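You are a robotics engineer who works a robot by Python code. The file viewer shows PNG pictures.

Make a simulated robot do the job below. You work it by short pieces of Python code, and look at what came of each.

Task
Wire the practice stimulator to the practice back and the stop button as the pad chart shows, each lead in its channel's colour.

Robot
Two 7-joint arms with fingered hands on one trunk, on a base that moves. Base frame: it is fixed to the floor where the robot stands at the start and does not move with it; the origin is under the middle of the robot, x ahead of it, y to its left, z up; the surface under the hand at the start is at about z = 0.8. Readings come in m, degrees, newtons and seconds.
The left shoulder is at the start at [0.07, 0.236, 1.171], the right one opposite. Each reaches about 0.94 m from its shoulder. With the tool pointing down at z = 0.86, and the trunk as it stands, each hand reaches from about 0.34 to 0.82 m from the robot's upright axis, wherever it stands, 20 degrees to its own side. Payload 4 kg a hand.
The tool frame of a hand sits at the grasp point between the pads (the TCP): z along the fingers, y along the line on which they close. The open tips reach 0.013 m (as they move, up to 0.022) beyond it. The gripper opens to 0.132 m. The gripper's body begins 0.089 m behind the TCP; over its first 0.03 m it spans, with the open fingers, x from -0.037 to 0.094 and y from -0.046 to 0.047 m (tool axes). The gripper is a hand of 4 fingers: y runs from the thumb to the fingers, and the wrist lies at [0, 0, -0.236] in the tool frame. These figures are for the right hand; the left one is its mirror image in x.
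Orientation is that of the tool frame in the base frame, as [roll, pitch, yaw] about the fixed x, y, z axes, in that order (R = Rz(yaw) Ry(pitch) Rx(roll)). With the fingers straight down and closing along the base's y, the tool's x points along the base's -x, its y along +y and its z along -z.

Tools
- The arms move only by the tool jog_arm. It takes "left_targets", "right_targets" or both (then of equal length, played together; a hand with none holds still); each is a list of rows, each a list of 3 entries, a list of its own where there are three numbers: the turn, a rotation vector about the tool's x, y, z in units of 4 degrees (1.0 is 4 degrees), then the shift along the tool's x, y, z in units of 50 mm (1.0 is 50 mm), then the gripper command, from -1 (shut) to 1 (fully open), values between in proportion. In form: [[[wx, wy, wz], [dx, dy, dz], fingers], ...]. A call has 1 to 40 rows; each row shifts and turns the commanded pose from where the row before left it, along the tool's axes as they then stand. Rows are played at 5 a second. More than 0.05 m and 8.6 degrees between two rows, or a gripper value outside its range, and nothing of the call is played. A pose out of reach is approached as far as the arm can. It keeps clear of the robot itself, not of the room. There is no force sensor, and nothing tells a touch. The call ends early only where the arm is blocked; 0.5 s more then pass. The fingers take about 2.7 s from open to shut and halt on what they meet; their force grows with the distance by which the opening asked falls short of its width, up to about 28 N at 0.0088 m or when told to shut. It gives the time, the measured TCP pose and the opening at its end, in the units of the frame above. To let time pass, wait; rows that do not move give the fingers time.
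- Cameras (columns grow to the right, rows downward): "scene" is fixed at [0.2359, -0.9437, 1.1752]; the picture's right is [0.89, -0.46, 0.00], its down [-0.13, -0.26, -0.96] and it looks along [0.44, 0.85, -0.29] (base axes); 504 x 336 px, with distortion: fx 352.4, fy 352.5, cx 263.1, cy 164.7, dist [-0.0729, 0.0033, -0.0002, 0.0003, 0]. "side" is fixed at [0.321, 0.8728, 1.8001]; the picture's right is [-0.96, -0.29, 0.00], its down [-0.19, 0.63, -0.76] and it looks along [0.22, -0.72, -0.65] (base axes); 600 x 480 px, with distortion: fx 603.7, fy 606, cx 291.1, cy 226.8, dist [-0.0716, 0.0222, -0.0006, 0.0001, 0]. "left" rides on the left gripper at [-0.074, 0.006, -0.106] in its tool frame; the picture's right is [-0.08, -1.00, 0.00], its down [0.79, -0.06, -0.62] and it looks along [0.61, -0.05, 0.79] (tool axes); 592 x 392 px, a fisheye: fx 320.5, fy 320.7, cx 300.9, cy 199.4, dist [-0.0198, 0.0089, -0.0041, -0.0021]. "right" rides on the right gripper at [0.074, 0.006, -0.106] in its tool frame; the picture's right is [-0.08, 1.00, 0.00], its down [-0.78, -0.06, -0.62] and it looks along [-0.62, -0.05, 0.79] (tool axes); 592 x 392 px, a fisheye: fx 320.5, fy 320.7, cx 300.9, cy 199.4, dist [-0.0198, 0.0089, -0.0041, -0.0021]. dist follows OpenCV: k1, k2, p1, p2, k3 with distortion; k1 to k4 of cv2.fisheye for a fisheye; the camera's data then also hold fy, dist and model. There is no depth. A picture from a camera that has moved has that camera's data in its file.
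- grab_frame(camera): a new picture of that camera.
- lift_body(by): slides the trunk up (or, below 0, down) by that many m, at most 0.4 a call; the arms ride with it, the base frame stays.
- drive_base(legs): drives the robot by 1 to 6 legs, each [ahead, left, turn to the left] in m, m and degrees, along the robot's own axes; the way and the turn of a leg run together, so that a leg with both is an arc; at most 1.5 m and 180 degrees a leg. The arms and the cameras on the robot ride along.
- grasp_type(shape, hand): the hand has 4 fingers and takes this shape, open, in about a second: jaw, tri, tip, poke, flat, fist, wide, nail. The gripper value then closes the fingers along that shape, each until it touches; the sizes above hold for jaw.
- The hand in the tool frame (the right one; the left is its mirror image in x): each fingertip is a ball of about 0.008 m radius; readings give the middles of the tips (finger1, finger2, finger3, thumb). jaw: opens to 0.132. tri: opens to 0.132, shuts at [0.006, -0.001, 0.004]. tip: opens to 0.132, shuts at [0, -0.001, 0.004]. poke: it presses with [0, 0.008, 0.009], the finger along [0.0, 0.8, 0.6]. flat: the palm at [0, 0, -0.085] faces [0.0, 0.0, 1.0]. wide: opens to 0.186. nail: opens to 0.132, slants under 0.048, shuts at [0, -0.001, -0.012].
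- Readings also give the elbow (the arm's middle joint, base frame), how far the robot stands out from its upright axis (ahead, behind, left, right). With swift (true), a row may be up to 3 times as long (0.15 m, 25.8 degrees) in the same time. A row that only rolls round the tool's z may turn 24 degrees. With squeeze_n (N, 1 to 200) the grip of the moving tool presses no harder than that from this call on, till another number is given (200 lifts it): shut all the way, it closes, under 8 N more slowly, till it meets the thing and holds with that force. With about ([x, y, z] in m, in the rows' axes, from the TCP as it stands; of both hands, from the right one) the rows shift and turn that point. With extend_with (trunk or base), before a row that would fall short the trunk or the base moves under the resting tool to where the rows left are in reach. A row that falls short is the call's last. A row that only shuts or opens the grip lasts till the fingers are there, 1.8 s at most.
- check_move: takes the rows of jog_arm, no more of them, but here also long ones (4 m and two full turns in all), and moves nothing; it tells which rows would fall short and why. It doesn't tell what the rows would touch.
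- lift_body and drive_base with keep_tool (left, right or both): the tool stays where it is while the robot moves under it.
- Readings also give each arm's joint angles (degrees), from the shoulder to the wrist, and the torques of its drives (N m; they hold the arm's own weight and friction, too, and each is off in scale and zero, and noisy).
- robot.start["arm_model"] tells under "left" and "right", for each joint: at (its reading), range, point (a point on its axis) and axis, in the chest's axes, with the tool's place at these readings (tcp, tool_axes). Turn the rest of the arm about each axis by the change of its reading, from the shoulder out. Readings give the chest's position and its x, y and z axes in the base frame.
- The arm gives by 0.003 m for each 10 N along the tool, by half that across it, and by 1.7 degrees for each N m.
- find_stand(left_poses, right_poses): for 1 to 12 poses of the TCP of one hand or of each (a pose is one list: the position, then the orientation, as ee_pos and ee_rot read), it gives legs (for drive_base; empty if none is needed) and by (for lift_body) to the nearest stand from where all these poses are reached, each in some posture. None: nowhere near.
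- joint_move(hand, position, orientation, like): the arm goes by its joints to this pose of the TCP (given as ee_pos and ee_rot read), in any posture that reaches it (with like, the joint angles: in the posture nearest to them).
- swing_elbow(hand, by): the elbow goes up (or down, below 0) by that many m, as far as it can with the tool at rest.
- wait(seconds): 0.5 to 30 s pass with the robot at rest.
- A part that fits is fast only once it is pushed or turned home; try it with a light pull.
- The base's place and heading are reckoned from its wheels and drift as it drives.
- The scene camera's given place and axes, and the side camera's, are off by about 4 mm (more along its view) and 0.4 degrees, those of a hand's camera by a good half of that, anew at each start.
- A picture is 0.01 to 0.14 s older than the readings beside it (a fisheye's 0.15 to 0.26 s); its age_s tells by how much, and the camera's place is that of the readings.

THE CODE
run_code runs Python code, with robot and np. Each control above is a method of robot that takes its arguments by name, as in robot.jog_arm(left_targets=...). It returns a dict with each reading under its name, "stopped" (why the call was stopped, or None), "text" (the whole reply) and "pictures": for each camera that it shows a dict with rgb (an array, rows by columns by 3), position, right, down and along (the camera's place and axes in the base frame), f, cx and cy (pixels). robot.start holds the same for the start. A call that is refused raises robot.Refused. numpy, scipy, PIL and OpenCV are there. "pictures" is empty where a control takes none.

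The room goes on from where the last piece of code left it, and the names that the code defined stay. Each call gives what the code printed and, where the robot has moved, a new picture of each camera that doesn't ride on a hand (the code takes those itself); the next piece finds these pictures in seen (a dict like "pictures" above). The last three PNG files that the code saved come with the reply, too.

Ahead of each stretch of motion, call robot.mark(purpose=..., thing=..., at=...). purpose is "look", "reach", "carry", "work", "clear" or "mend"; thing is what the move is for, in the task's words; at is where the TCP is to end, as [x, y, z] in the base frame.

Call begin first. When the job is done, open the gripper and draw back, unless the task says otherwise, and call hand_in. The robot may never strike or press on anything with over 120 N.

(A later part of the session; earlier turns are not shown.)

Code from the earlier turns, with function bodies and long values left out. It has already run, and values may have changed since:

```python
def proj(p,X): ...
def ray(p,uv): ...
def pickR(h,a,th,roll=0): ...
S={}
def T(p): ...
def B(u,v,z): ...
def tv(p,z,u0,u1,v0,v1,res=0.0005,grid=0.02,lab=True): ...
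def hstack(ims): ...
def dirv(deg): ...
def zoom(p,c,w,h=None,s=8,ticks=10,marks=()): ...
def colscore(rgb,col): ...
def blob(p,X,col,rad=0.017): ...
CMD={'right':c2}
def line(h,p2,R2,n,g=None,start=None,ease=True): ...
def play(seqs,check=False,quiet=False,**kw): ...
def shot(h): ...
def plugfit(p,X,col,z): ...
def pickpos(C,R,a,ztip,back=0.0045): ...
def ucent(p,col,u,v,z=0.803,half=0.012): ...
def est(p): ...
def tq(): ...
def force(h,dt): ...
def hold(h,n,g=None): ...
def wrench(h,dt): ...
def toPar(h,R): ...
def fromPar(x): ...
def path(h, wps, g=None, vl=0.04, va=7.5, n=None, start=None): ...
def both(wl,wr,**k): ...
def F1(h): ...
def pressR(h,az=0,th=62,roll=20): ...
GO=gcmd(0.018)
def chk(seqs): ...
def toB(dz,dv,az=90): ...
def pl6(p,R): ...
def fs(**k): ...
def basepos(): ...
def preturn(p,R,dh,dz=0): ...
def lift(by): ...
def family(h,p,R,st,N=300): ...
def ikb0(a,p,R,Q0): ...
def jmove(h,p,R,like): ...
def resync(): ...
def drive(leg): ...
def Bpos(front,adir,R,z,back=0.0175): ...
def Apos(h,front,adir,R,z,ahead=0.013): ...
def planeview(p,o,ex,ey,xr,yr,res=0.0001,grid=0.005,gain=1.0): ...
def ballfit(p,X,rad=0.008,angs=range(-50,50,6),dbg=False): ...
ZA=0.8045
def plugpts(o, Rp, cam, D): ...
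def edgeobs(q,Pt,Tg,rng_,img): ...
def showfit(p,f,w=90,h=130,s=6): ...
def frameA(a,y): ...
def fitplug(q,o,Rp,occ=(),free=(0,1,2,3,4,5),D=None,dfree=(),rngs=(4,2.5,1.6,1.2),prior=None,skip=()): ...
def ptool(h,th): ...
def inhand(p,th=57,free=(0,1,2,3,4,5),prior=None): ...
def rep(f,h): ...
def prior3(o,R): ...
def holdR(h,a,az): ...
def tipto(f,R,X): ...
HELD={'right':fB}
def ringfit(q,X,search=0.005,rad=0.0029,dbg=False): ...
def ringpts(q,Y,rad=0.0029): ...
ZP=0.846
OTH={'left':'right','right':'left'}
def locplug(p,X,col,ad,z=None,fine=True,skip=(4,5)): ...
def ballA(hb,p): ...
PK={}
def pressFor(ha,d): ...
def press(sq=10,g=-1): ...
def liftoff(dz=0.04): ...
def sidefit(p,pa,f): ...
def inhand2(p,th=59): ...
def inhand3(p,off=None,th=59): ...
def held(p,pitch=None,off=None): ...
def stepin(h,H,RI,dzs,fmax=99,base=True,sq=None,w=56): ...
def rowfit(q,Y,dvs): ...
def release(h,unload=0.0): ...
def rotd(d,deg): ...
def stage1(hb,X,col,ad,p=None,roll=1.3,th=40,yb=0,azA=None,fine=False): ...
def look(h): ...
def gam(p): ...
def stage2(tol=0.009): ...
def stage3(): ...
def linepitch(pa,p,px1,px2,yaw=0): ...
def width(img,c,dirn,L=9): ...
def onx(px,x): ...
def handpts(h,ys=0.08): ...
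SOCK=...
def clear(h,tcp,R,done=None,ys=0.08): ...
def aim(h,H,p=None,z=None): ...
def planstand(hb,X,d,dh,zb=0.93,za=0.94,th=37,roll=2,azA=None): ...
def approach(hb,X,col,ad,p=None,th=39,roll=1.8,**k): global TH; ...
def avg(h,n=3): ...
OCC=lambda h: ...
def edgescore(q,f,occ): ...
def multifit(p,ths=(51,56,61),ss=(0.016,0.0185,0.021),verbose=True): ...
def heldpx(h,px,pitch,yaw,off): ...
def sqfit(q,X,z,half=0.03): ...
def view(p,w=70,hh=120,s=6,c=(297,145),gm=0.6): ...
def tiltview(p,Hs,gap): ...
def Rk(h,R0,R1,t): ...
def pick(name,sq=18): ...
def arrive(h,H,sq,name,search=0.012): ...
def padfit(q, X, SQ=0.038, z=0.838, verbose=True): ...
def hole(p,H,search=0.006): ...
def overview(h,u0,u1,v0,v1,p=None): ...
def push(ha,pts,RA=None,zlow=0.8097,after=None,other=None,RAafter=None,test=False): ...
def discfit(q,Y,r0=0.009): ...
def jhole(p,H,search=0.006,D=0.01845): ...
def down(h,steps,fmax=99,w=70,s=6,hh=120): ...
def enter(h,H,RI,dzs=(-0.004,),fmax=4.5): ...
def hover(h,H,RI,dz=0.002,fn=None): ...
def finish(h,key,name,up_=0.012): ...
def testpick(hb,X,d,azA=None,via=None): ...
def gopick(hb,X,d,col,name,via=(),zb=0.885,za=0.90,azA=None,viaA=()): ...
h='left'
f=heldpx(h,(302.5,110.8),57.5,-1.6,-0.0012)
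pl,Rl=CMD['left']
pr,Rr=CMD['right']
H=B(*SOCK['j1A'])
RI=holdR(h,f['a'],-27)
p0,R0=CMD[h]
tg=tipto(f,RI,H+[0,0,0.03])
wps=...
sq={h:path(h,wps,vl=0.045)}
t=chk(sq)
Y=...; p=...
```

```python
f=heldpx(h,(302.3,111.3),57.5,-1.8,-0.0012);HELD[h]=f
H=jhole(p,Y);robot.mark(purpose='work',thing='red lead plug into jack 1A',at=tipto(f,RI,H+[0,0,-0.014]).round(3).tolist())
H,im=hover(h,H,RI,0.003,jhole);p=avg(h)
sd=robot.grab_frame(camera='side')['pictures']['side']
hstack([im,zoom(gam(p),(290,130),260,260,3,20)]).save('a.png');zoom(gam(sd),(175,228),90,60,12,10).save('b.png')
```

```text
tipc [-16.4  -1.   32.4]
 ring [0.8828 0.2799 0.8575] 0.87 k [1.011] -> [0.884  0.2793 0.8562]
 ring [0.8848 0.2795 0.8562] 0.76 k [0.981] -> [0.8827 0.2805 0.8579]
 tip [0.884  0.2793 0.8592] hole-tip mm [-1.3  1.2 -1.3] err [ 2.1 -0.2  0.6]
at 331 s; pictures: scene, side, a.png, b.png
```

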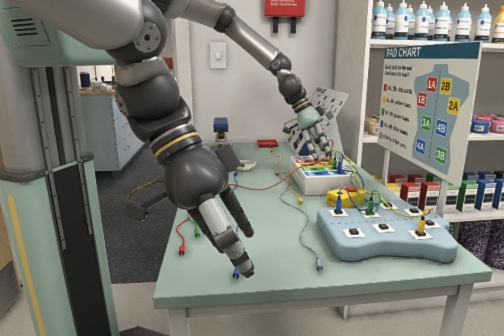

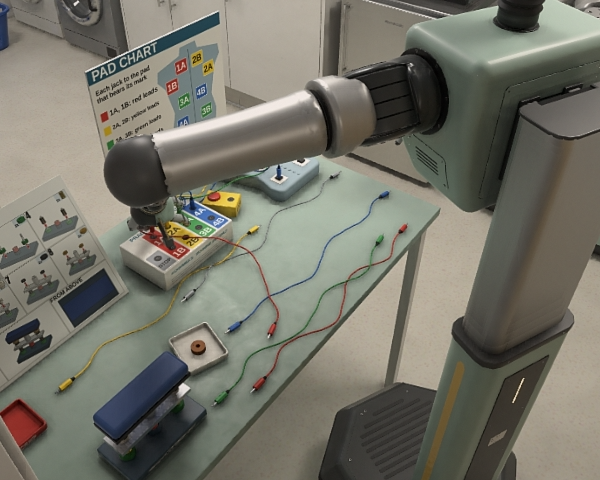

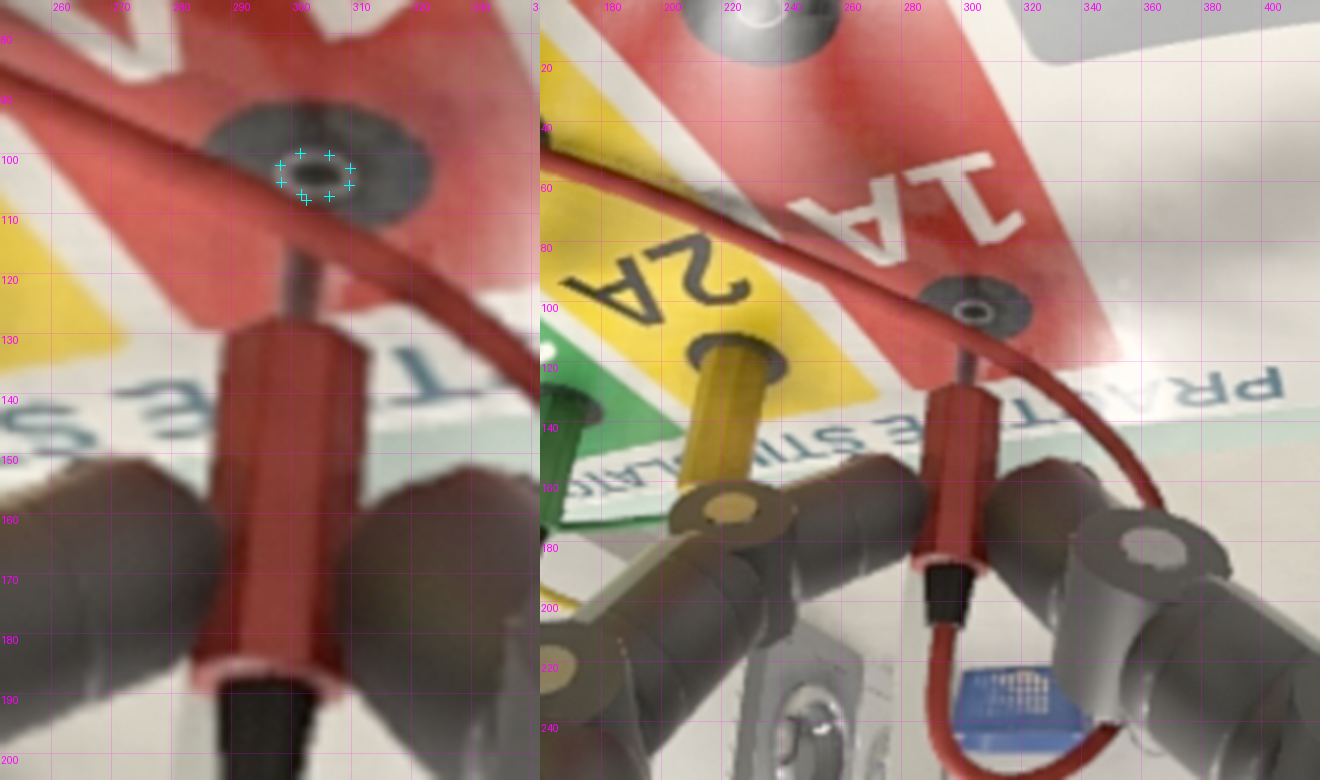

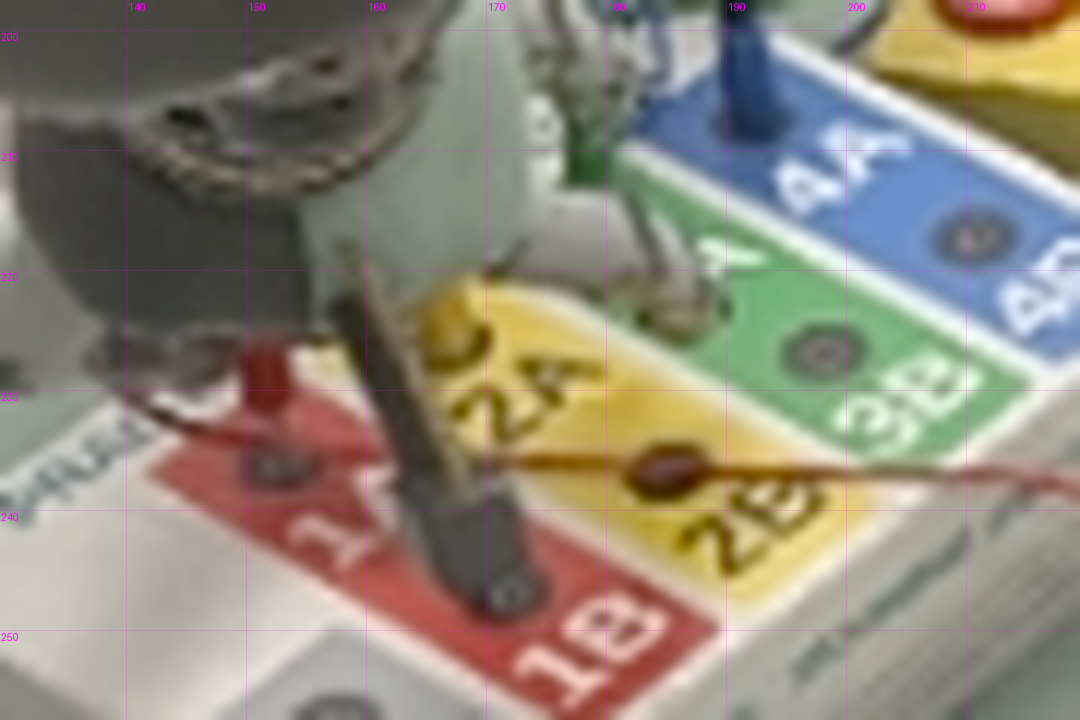

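```python
q=est(p);offs=np.array([152.7,236.6])-proj(sd,H);print(offs)
sc_=np.array([(139,229.5),(145,233),(152,234.7),(160,235.5),(172,236),(185,236.5),(200,237)])
for px in[(352,149),(340,137),(320,121),(302,111),(280,101),(230,77)]:
    r_=ray(q,np.array(px,float));ds=np.arange(0.09,0.19,0.0005);Pw=q['position']+ds[:,None]*r_;uv=proj(sd,Pw)+offs;e=uv[:,1]-np.interp(uv[:,0],sc_[:,0],sc_[:,1]);i=np.abs(e).argmin()
    print(px,round(ds[i],3),(T(Pw[i]-H)*1000).round(1),'slope px/mm',round((e[min(i+2,len(e)-1)]-e[i-2])/2,2))
img=p['rgb'].astype(float)
for c,d_ in[((340,137),(1,0.95)),((320,121),(1,0.65)),((270,96),(1,0.45)),((293,220),(0,1))]: print(c,width(img,c,d_,8))
print(np.linalg.norm(H-q['position']))
```

```text
[-6.2779  0.3942]
(352, 149) 0.12 [-7.9 24.9 32.1] slope px/mm 0.01
(340, 137) 0.14 [ 5.1 16.1 18. ] slope px/mm 0.02
(320, 121) 0.189 [ 36.6  -6.3 -14.9] slope px/mm 0.0
(302, 111) 0.19 [ 29.9 -15.2 -19.4] slope px/mm -0.0
(280, 101) 0.158 [ -0.9 -12.6  -4. ] slope px/mm -0.02
(230, 77) 0.19 [ -2.1 -47.4 -30.3] slope px/mm -0.01
(340, 137) (np.float64(7.1), np.float64(0.0))
(320, 121) (np.float64(8.2), np.float64(0.7))
(270, 96) (np.float64(10.1), np.float64(-3.0))
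(293, 220) (np.float64(8.9), np.float64(-0.1))
0.1509736755295545
at 331 s; pictures: none, as the robot has not moved
```

```python
H=B(0.8832,0.2803,0.857)
ims,F=enter(h,H,RI,(-0.004,))
if F[2]<4.5:
    im,F=down(h,[0.006],fmax=9,w=100);ims+=im
hstack(ims).save('a.png')
```

```text
-0.004 [-1.3  0.6  4.1] [ 1.5 -1.2  1.3] 0.0071
0.006 [-1.2  0.   5.8] [ 2.4 -0.   3. ] 0.0071
at 333 s; pictures: scene, side, a.png
```

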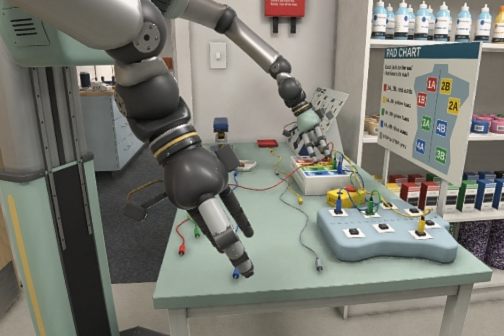

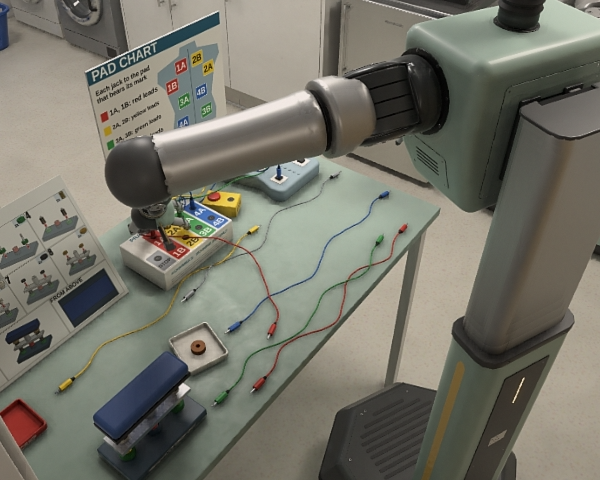

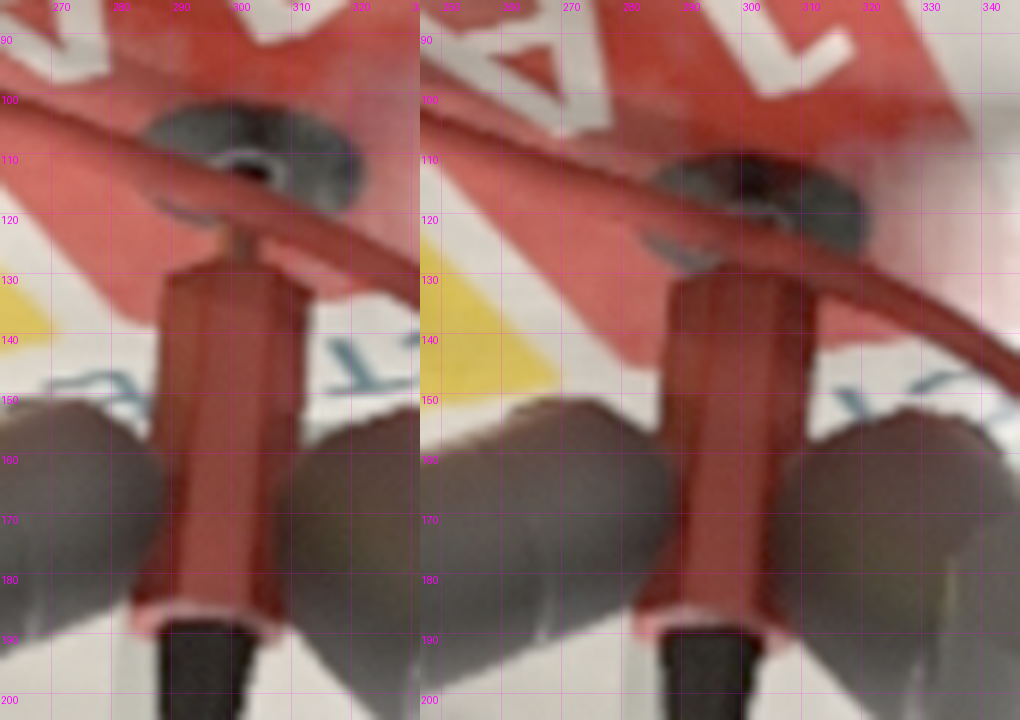

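```python
ims,F=down(h,[0.009,0.003,0.002],fmax=15,w=90);hstack(ims).save('a.png')
```

```text
0.009 [-0.4  0.2  8.7] [ 3.  -0.3  5.7] 0.0078
0.003 [-3.   1.4 14.7] [ 2.8 -0.3  8.2] 0.0078
0.002 [-4.4  2.1 19.1] [ 1.8 -1.3  8.9] 0.0081
at 335 s; pictures: scene, side, a.png
```

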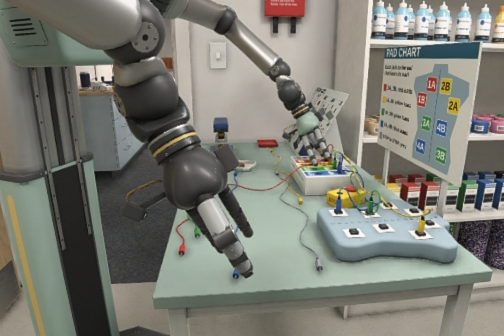

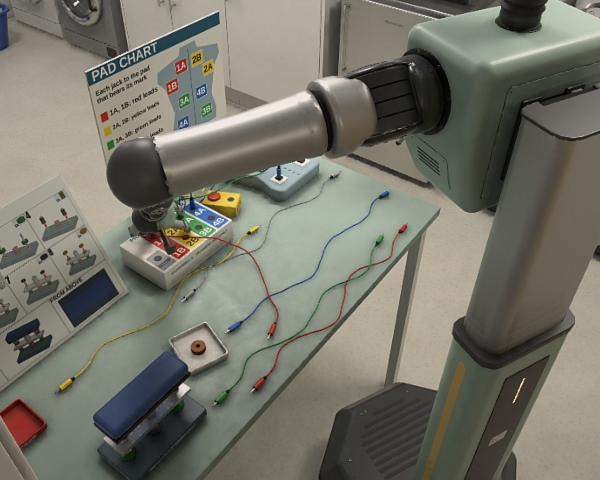

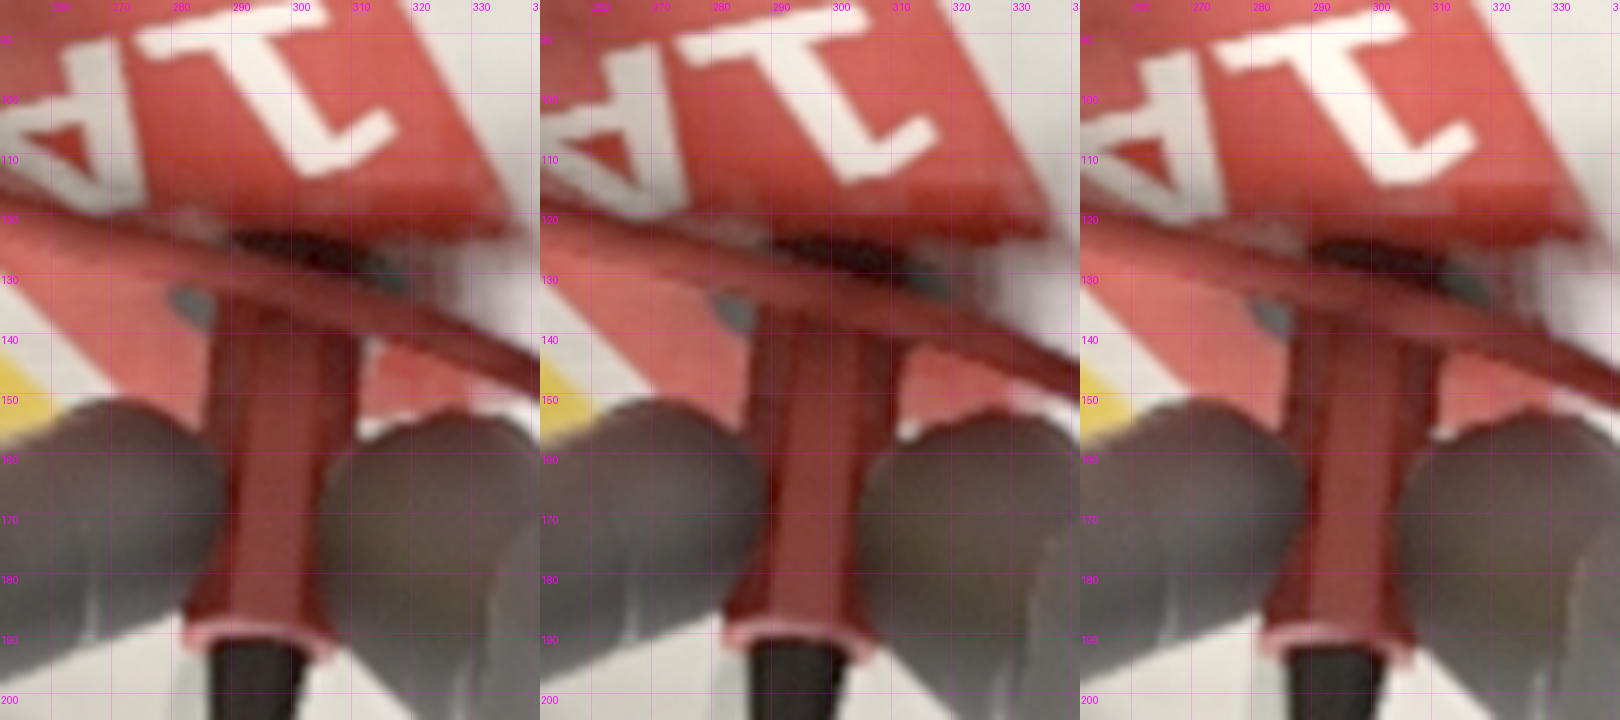

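```python
finish(h,'j1A','red lead plug in jack 1A',0.0135)
sd=robot.grab_frame(camera='side')['pictures']['side'];tv(sd,0.803,0.42,0.85,-0.1,0.6,0.0005,0.05).save('c.png')
print(plugfit(sd,B(0.528,0.303,ZA),'r',ZA))
```

```text
-0.0135 [-4.9  0.1 -4.3] [ 1.6  0.1 -0.6] 0.0062
(array([0.5983, 0.0974, 0.8045]), np.float64(114.20673958680808), array([0.0107, 0.0301]))
at 339 s; pictures: scene, side, a.png, b.png, c.png
```

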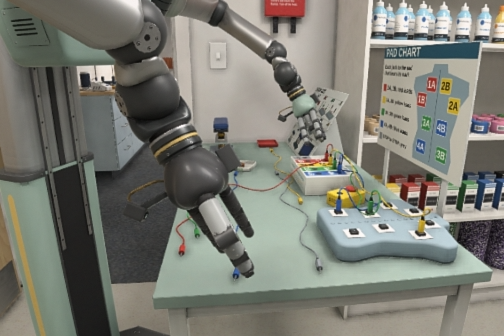

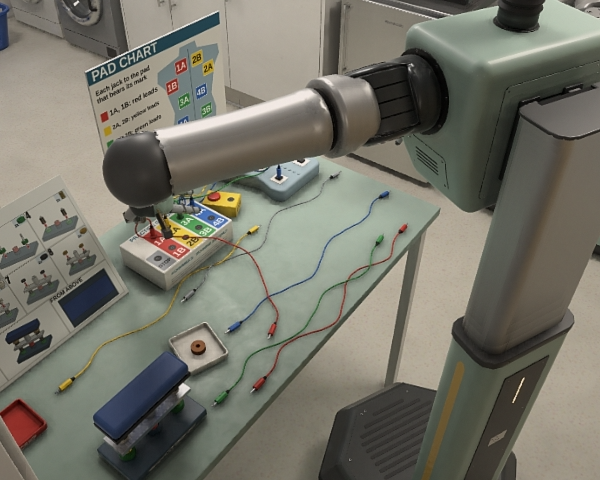

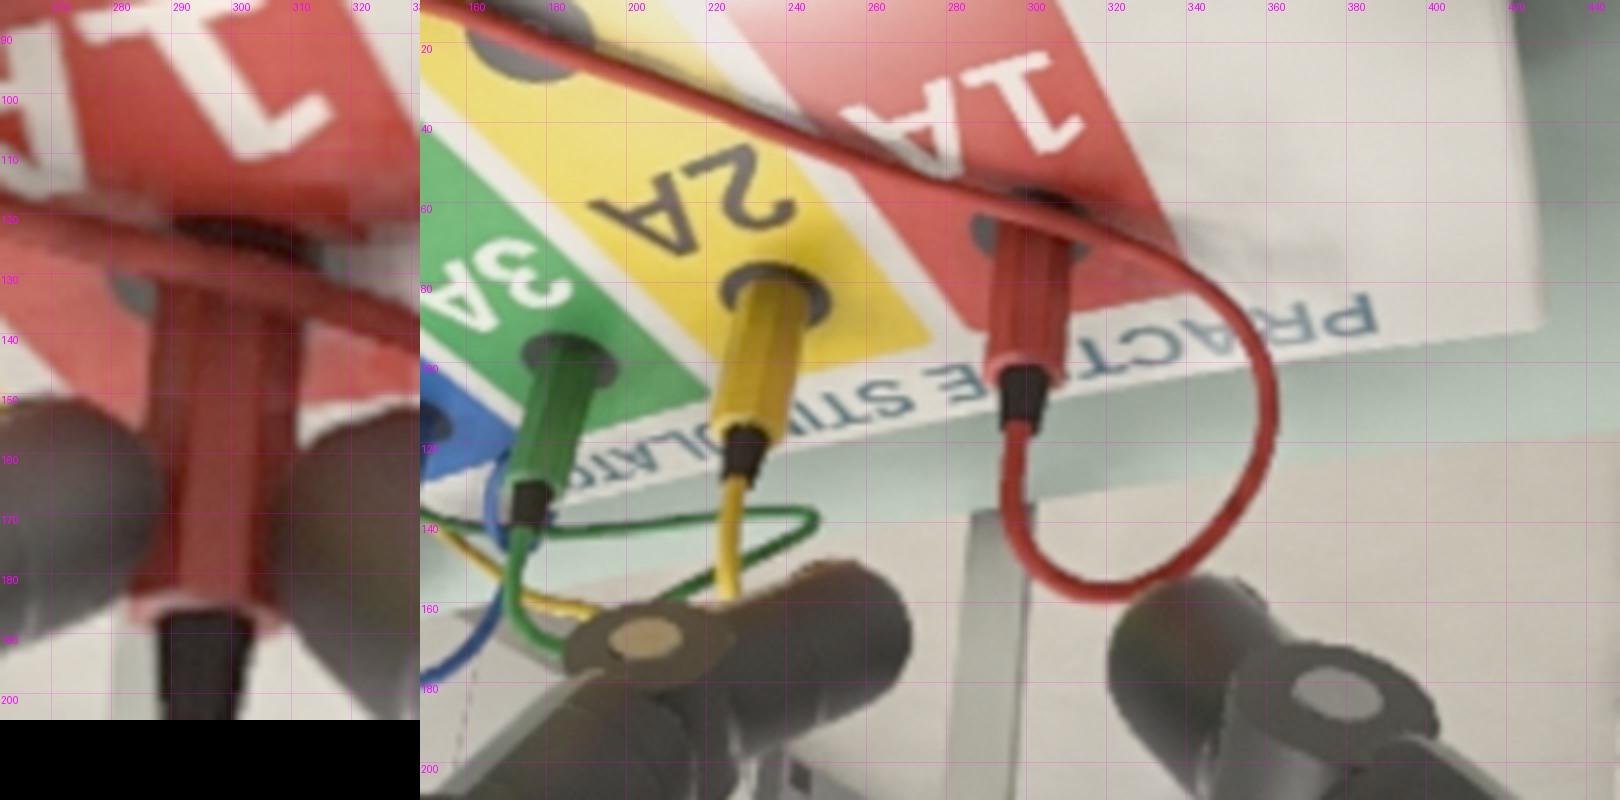

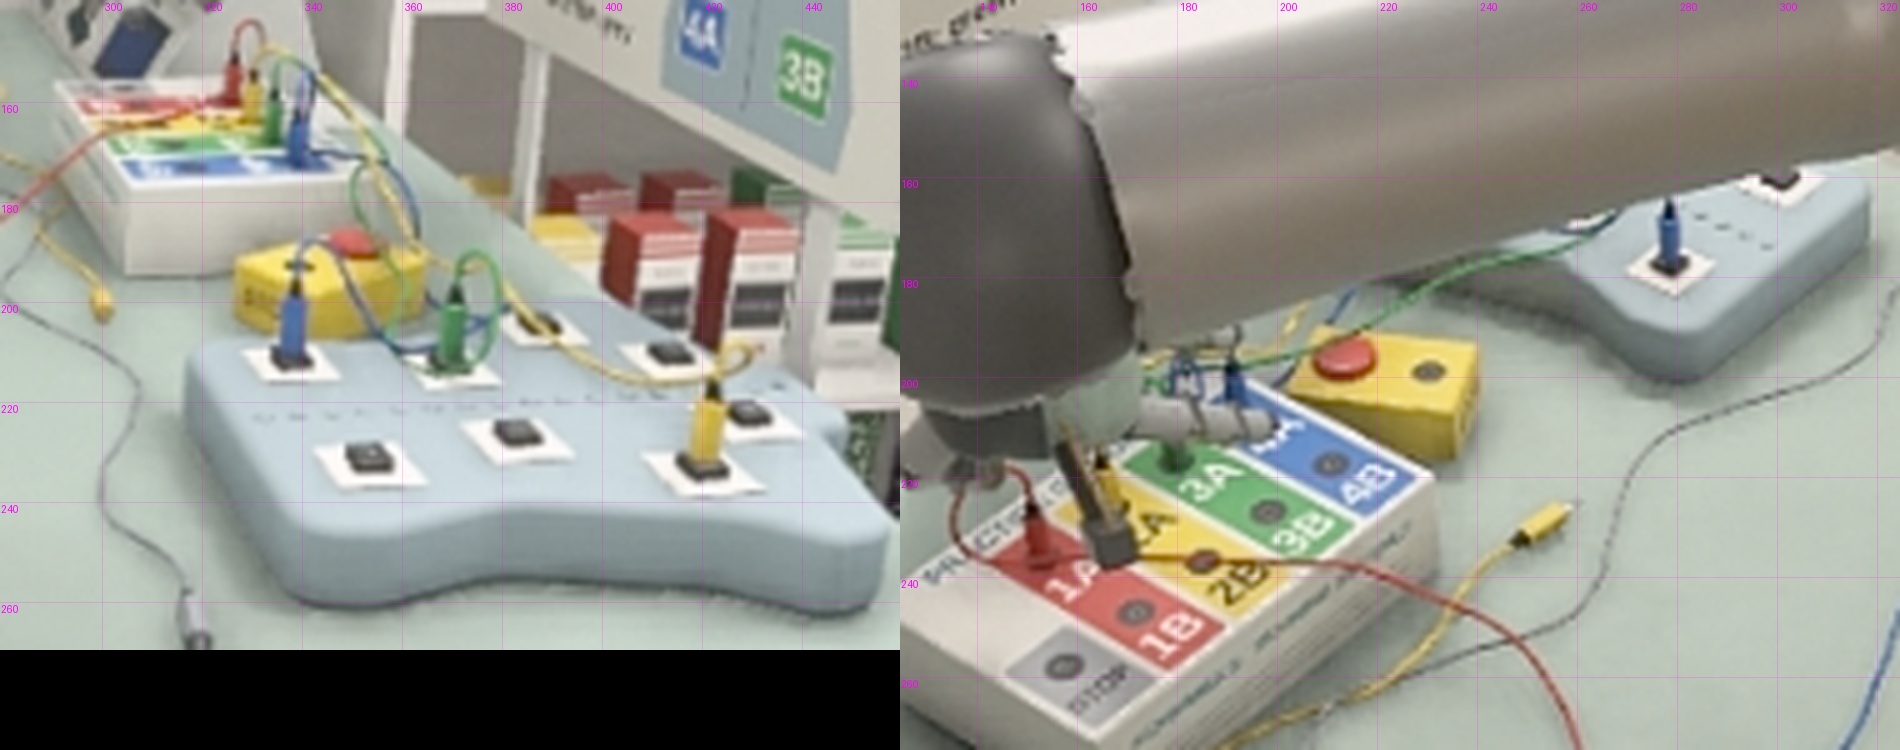

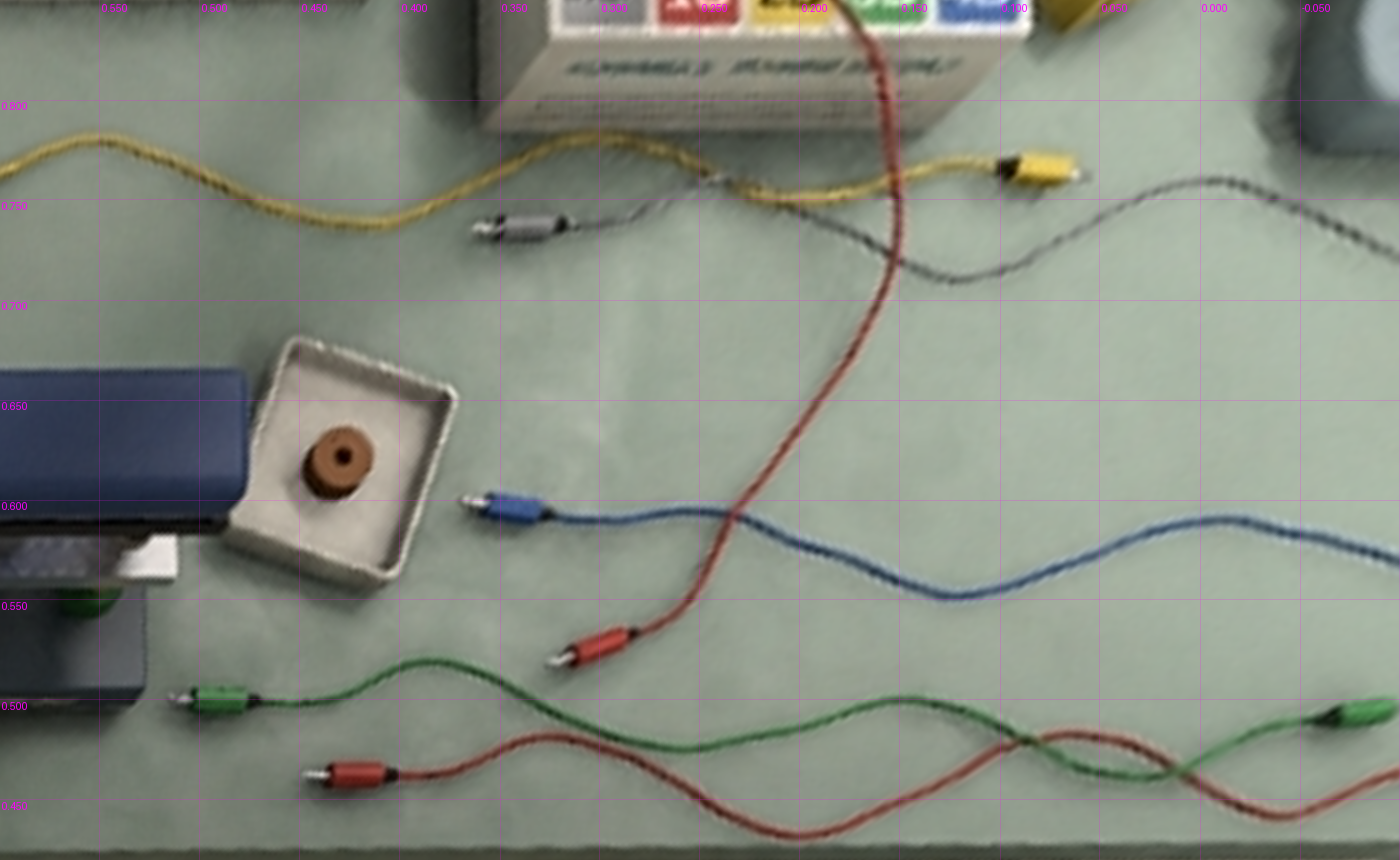

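```python
def change(hb,X,d,dh,name,col,zb=0.885,za=0.90,viaB=(),viaA=(),azA=None,XA=None,back=0.0):
    ha=OTH[hb];(pB,RB),(pA,RA)=planstand(hb,X-d*back,d,dh,zb=zb,za=za,th=39,roll=1.8,azA=azA)
    if XA is not None:
        RA0=pressFor(ha,d) if azA is None else pressR(ha,azA);pA=preturn(XA-RA0@F1(ha),RA0,dh)[0]
    print('pre B',T(pB),'A',T(pA))
    w={hb:[(x,Rk(hb,CMD[hb][1],RB,t)) for x,t in viaB]+[(pB,RB)],ha:[(x,Rk(ha,CMD[ha][1],RA,t)) for x,t in viaA]+[(pA,RA)]}
    sq=both(w['left'],w['right'],g=GO,vl=0.045);t=chk(sq);print(len(sq[hb]),t)
    if not t.startswith('every'): return None
    robot.mark(purpose='reach',thing=name,at=(X+[0,0,0.01]).round(3).tolist());r=play(sq)
    if r['stopped']: return None
    r=drive([0,0,dh]);print(r['stopped']);t=T(X);p=overview(hb,t[0]-0.10,t[0]+0.16,t[1]-0.12,t[1]+0.12)
    try: C,d2,f=locplug(p,X,col,d,fine=False)
    except Exception as e: print(e);C,d2=X,d
    return p,C,d2
res=change('right',B(0.515,0.305,ZA),dirv(112),47,'red lead, free plug','r',viaA=[(B(0.79,0.25,0.965),0.15)],viaB=[(B(0.60,-0.25,0.92),0.45)])
if res: p,C,d2=res
```

```text
pre B [ 0.5998 -0.0146  0.8885] A [0.6868 0.1101 0.9351]
21 every row is in reach
left err mm [ 1.2 -0.3 -1.6] deg [0.37 0.68 0.  ] w 0.0189 q [  94.   23. -138.  133.  -85.  -48.  116.]
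right err mm [ 0.3  0.5 -0.9] deg [-0.22 -0.08  0.04] w 0.0183 q [ 56.  26. -93. 106. -39. -20. 147.]
resync [-1.1  2.8 -0.7] [0.03 0.04]
base [0.2    0.0435 0.    ] 22.1
None
 plug [0.5158 0.302  0.8045] dir 109.7 size [11.  27.7] rms None
at 347 s; pictures: scene, side, a.png
```

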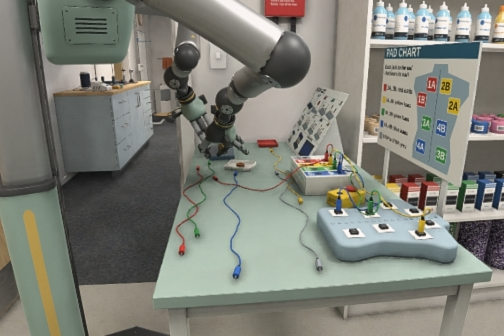

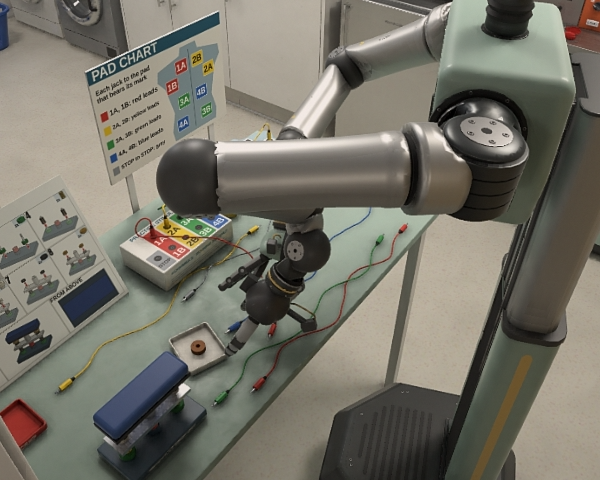

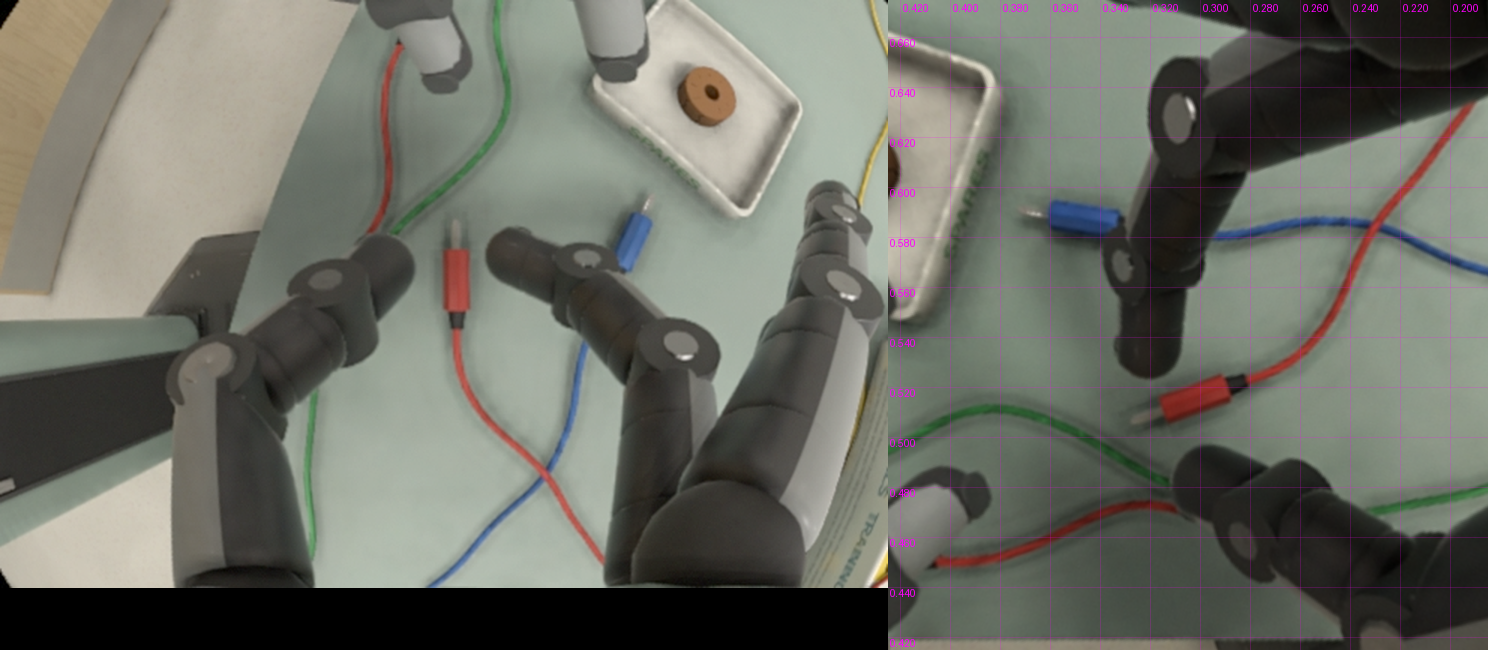

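```python
def testpick(hb,X,d,azA=None):
    ha=OTH[hb];fr=X+d*0.0134;RB=pickR(hb,d,39,1.8);RA=pressFor(ha,d) if azA is None else pressR(ha,azA)
    wb=[(Bpos(fr,d,RB,z,0.018),RB) for z in(0.83,0.811,0.85)];wa=[(Apos(ha,fr,d,RA,z),RA) for z in(0.83,0.81,0.885)]
    sq={hb:path(hb,wb,vl=0.03),ha:path(ha,wa,vl=0.03)};return chk(sq)
for az in(10,20,0):
    t=testpick('right',C,d2,az);print(az,t)
    if t.startswith('every'): break
if t.startswith('every'): print(approach('right',C,'r',d2,p,azA=az),S['left_joint angles'])
```

```text
10 every row is in reach
 plug [0.5158 0.3021 0.8045] dir 109.8 size [11.1 27.8] rms None
 plug [0.5143 0.303  0.8045] dir 111.1 size [11.4 27.8] rms 0.49
 ball off mm [0.2 4.4]
 F [0.8 2.  0.3] dz [np.float64(0.7), np.float64(-1.1)]
 plug [0.5155 0.3019 0.8045] dir 111.7 size [11.1 28.1] rms 0.45
 ball off mm [1.  2.3]
 corr B [ 1.3 -1.  -1. ] A [ 1.1 -1.3 -0. ]
True [79.8, 31.6, -131.7, 120.3, -65.3, -63.2, 74.9]
at 351 s; pictures: scene, side, a.png
```

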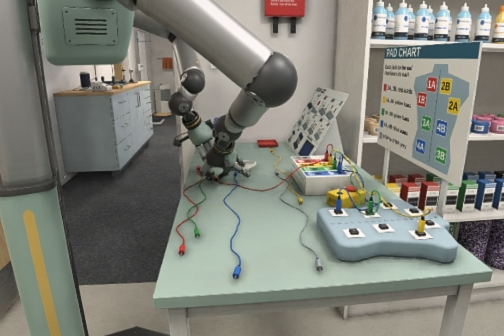

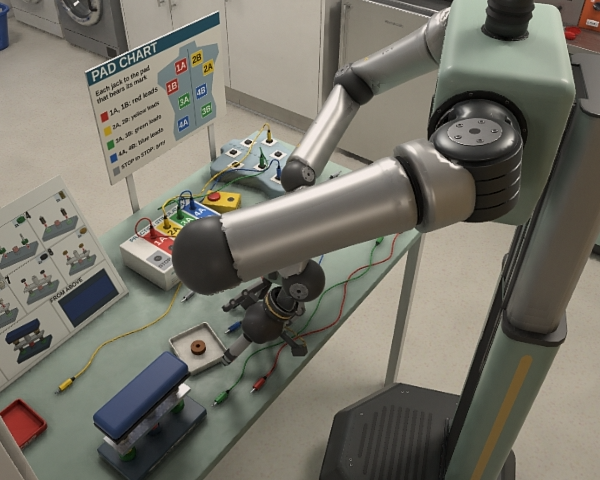

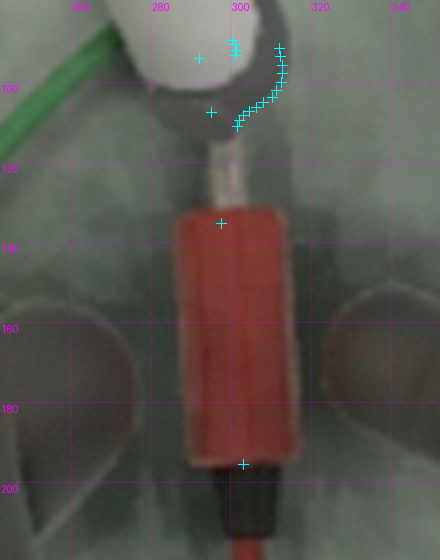

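```python
PK['a']=PK['a']+dirv(20)*0.0011-dirv(110)*0.0007
pick('red lead plug')
```

```text
left err mm [-0.1  1.3 -0.4] deg [0.07 0.68 0.  ] w 0.0189 q [  76.   35. -127.  119.  -63.  -65.   68.]
right err mm [-2.2  0.8  2. ] deg [ 0.45 -0.08  0.07] w 0.0058 q [ 50.  25. -96.  97. -30. -19. 138.]
[[0.0225, 0.0949, -0.0055], [-0.0003, 0.012, 0.0055], [-0.0232, 0.0952, -0.0056], [0.0003, -0.0124, 0.0028]]
 s 21.6 off -0.0
pitch 63.1 yaw -1.9 pinch in plug frame mm [-15.4  -2.5   5.7] tip [18.8 -0.2 28. ] rms 0.34 sd [0.6 0.2 0.8 0.9 0.6 0.3]
NOT lifted
at 353 s; pictures: scene, side, a.png
```

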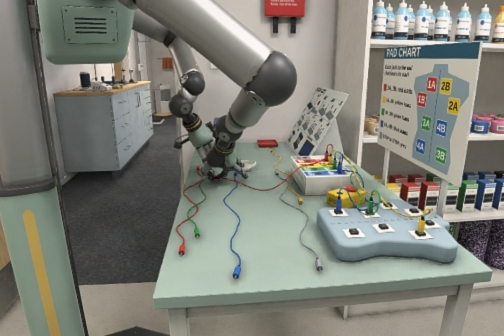

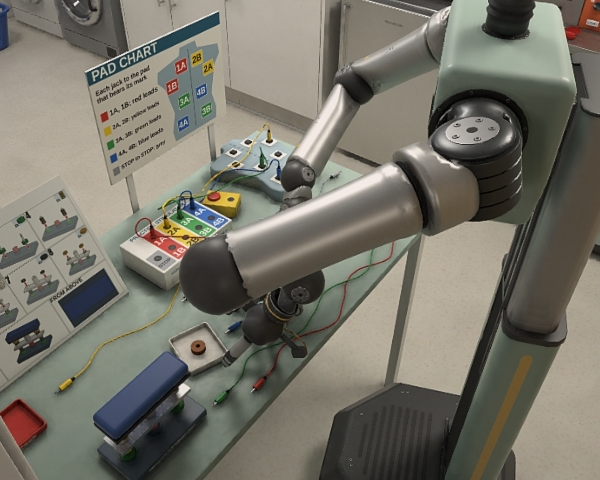

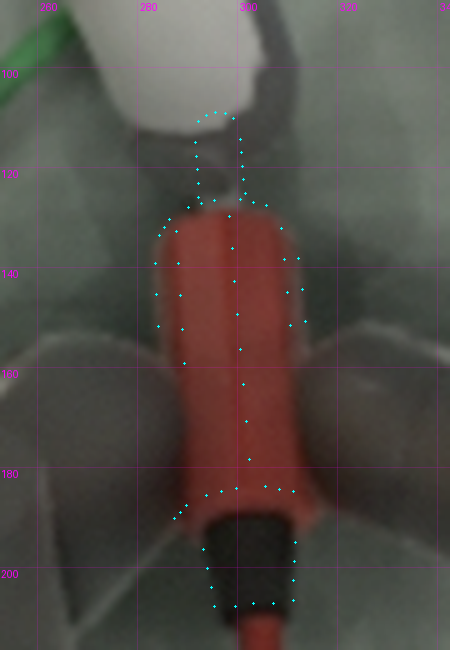

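```python
def lifted(name):
    hb,ha=PK['hb'],PK['ha'];robot.mark(purpose='carry',thing=name,at=(CMD[hb][0]+[0,0,0.04]).round(3).tolist());PK['name']=name
    im=liftoff();PK['pB']=avg(hb);PK['pA']=avg(ha);f2=multifit(PK['pB'],ths=(52,58),ss=(0.018,0.0205))
    im.save('a.png');hstack([showfit(PK['pB'],f2,90,130,7),view(PK['pB'],70,130,7,(297,160))]).save('b.png')
lifted('red lead plug')
```

```text
left err mm [-0.2  1.  -0. ] deg [0.27 0.68 0.  ] w 0.0189 q [  88.   29. -130.  129.  -81.  -56.   92.]
right err mm [-1.3 -0.8 -0.3] deg [-0.02  0.03 -0.08] w 0.0059 q [ 52.  26. -94. 103. -34. -21. 143.]
[[0.0227, 0.0765, 0.0042], [-0.0003, 0.012, 0.0055], [-0.0233, 0.0783, 0.0039], [-0.0001, -0.0123, 0.0044]]
pitch 56.4 yaw -2.7 pinch in plug frame mm [-18.3  -0.5  -0.6] tip [17.5 -0.9 31.6] rms 0.37 sd [0.5 0.3 0.8 0.9 0.7 0.3]
pitch 62.8 yaw -3.1 pinch in plug frame mm [-12.3 -20.9  -2.9] tip [-5.6  5.2 37.3] rms 0.4 sd [0.1 0.2 3.7 0.7]
tipc [ 0.0166 -0.0007  0.0295]
0.832 pitch 57.8 yaw -2.8 pinch in plug frame mm [-18.1  -0.8   0.2] tip [17.5 -0.8 31.4] rms 0.3 sd [0.5 0.3 0.7 0.8 0.8 0.3]
0.823 pitch 56.2 yaw -2.7 pinch in plug frame mm [-18.4  -0.4  -0.9] tip [17.4 -0.9 31.9] rms 0.27 sd [0.6 0.3 0.9 0.7 0.8 0.3]
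0.823 pitch 56.2 yaw -2.7 pinch in plug frame mm [-18.5  -0.4  -1. ] tip [17.3 -0.9 32. ] rms 0.26 sd [0.5 0.3 0.8 0.7 0.7 0.3]
0.783 pitch 53.2 yaw -2.7 pinch in plug frame mm [-19.2  -0.1  -2. ] tip [18.4 -0.9 32.2] rms 0.24 sd [0.6 0.3 0.8 0.8 1.3 0.4]
at 355 s; pictures: scene, side, a.png, b.png
```

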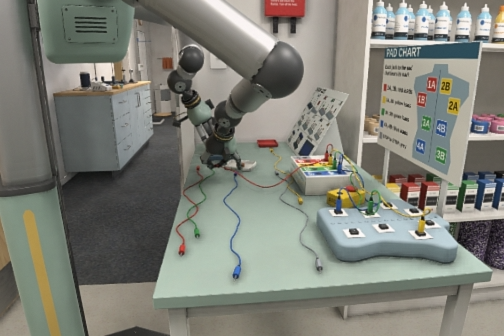

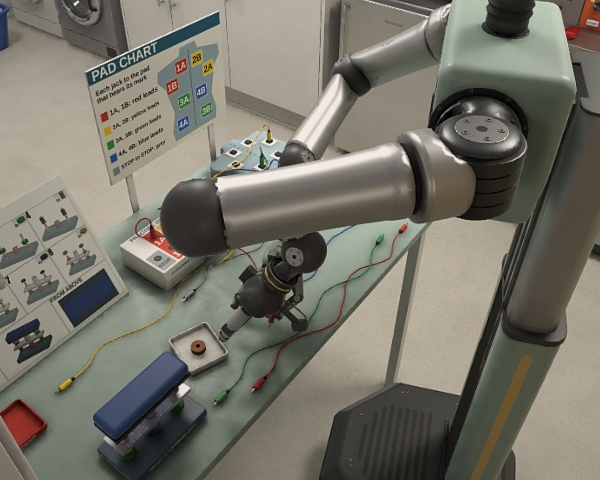

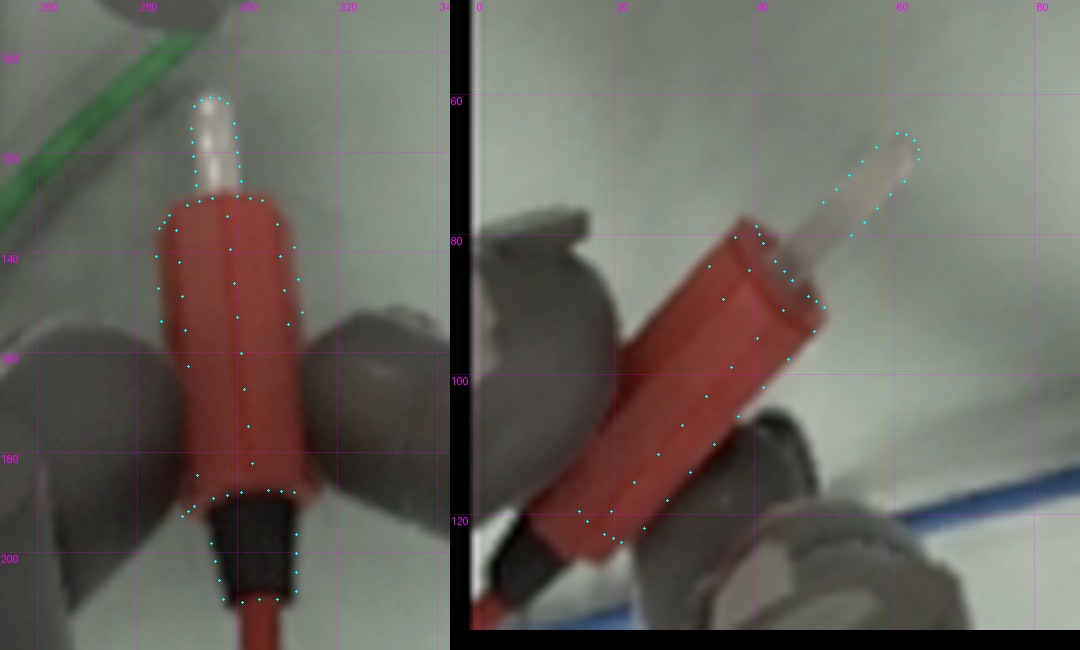

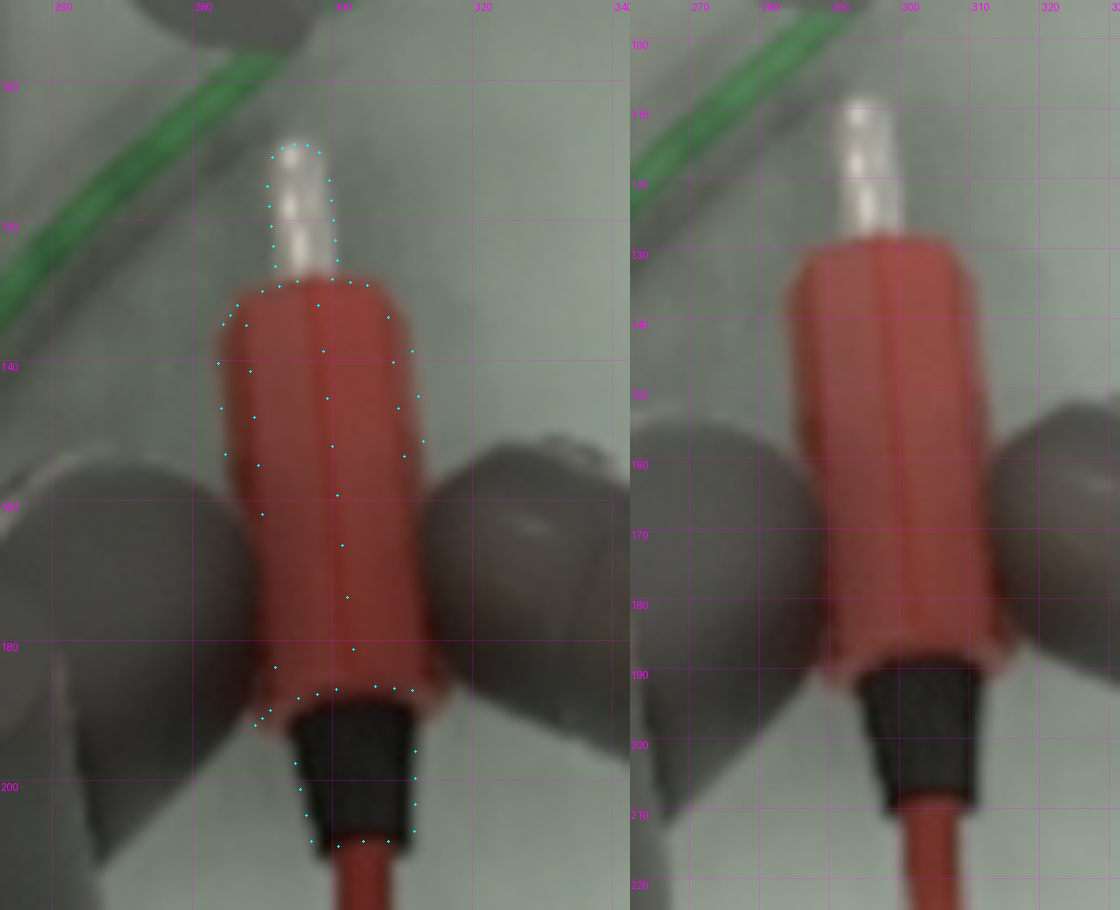

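```python
h='right';f=heldpx(h,(294.8,112.3),58.5,-2.7,0.0);HELD[h]=f
H=B(0.984,-0.100,ZP);RI=holdR(h,f['a'],25);print(clear(h,tipto(f,RI,H-[0,0,0.014]),RI));p0,R0=CMD[h];tg=tipto(f,RI,H+[0,0,0.03])
wps=[(B(0.61,0.26,0.97),Rk(h,R0,RI,0.12)),(B(0.77,0.21,1.17),Rk(h,R0,RI,0.5)),(B(0.90,0.15,1.32),Rk(h,R0,RI,0.9)),(B(0.965,0.02,1.24),RI),(B(0.99,-0.08,1.05),RI),(tg,RI)]
sq={h:path(h,wps,vl=0.045)};t=chk(sq);print(len(sq[h]),t,max(np.linalg.norm(s[0]+[0,0,0.012]-B(0.884,0.28,0.893)) for s in sq[h]))
if t.startswith('every'): p,Y=arrive(h,H,sq,'red lead plug to pad 1A')
```

```text
tipc [16.4 -0.9 31.2]
thumb 62(p2A) | f2 63(p3A) | spare_lo 41(p3A) | spare_hi 85(BUTTON) | cam 35(p3A)
29 every row is in reach 0.46024432533918097
right err mm [0.6 2.2 1.4] deg [ 0.09 -0.15  0.2 ] w 0.0059 q [  88.   59. -121.   82.  -26.   -6.   22.]
ring [ 0.9816 -0.1044  0.846 ] 0.88
at 362 s; pictures: scene, side, a.png, b.png
```

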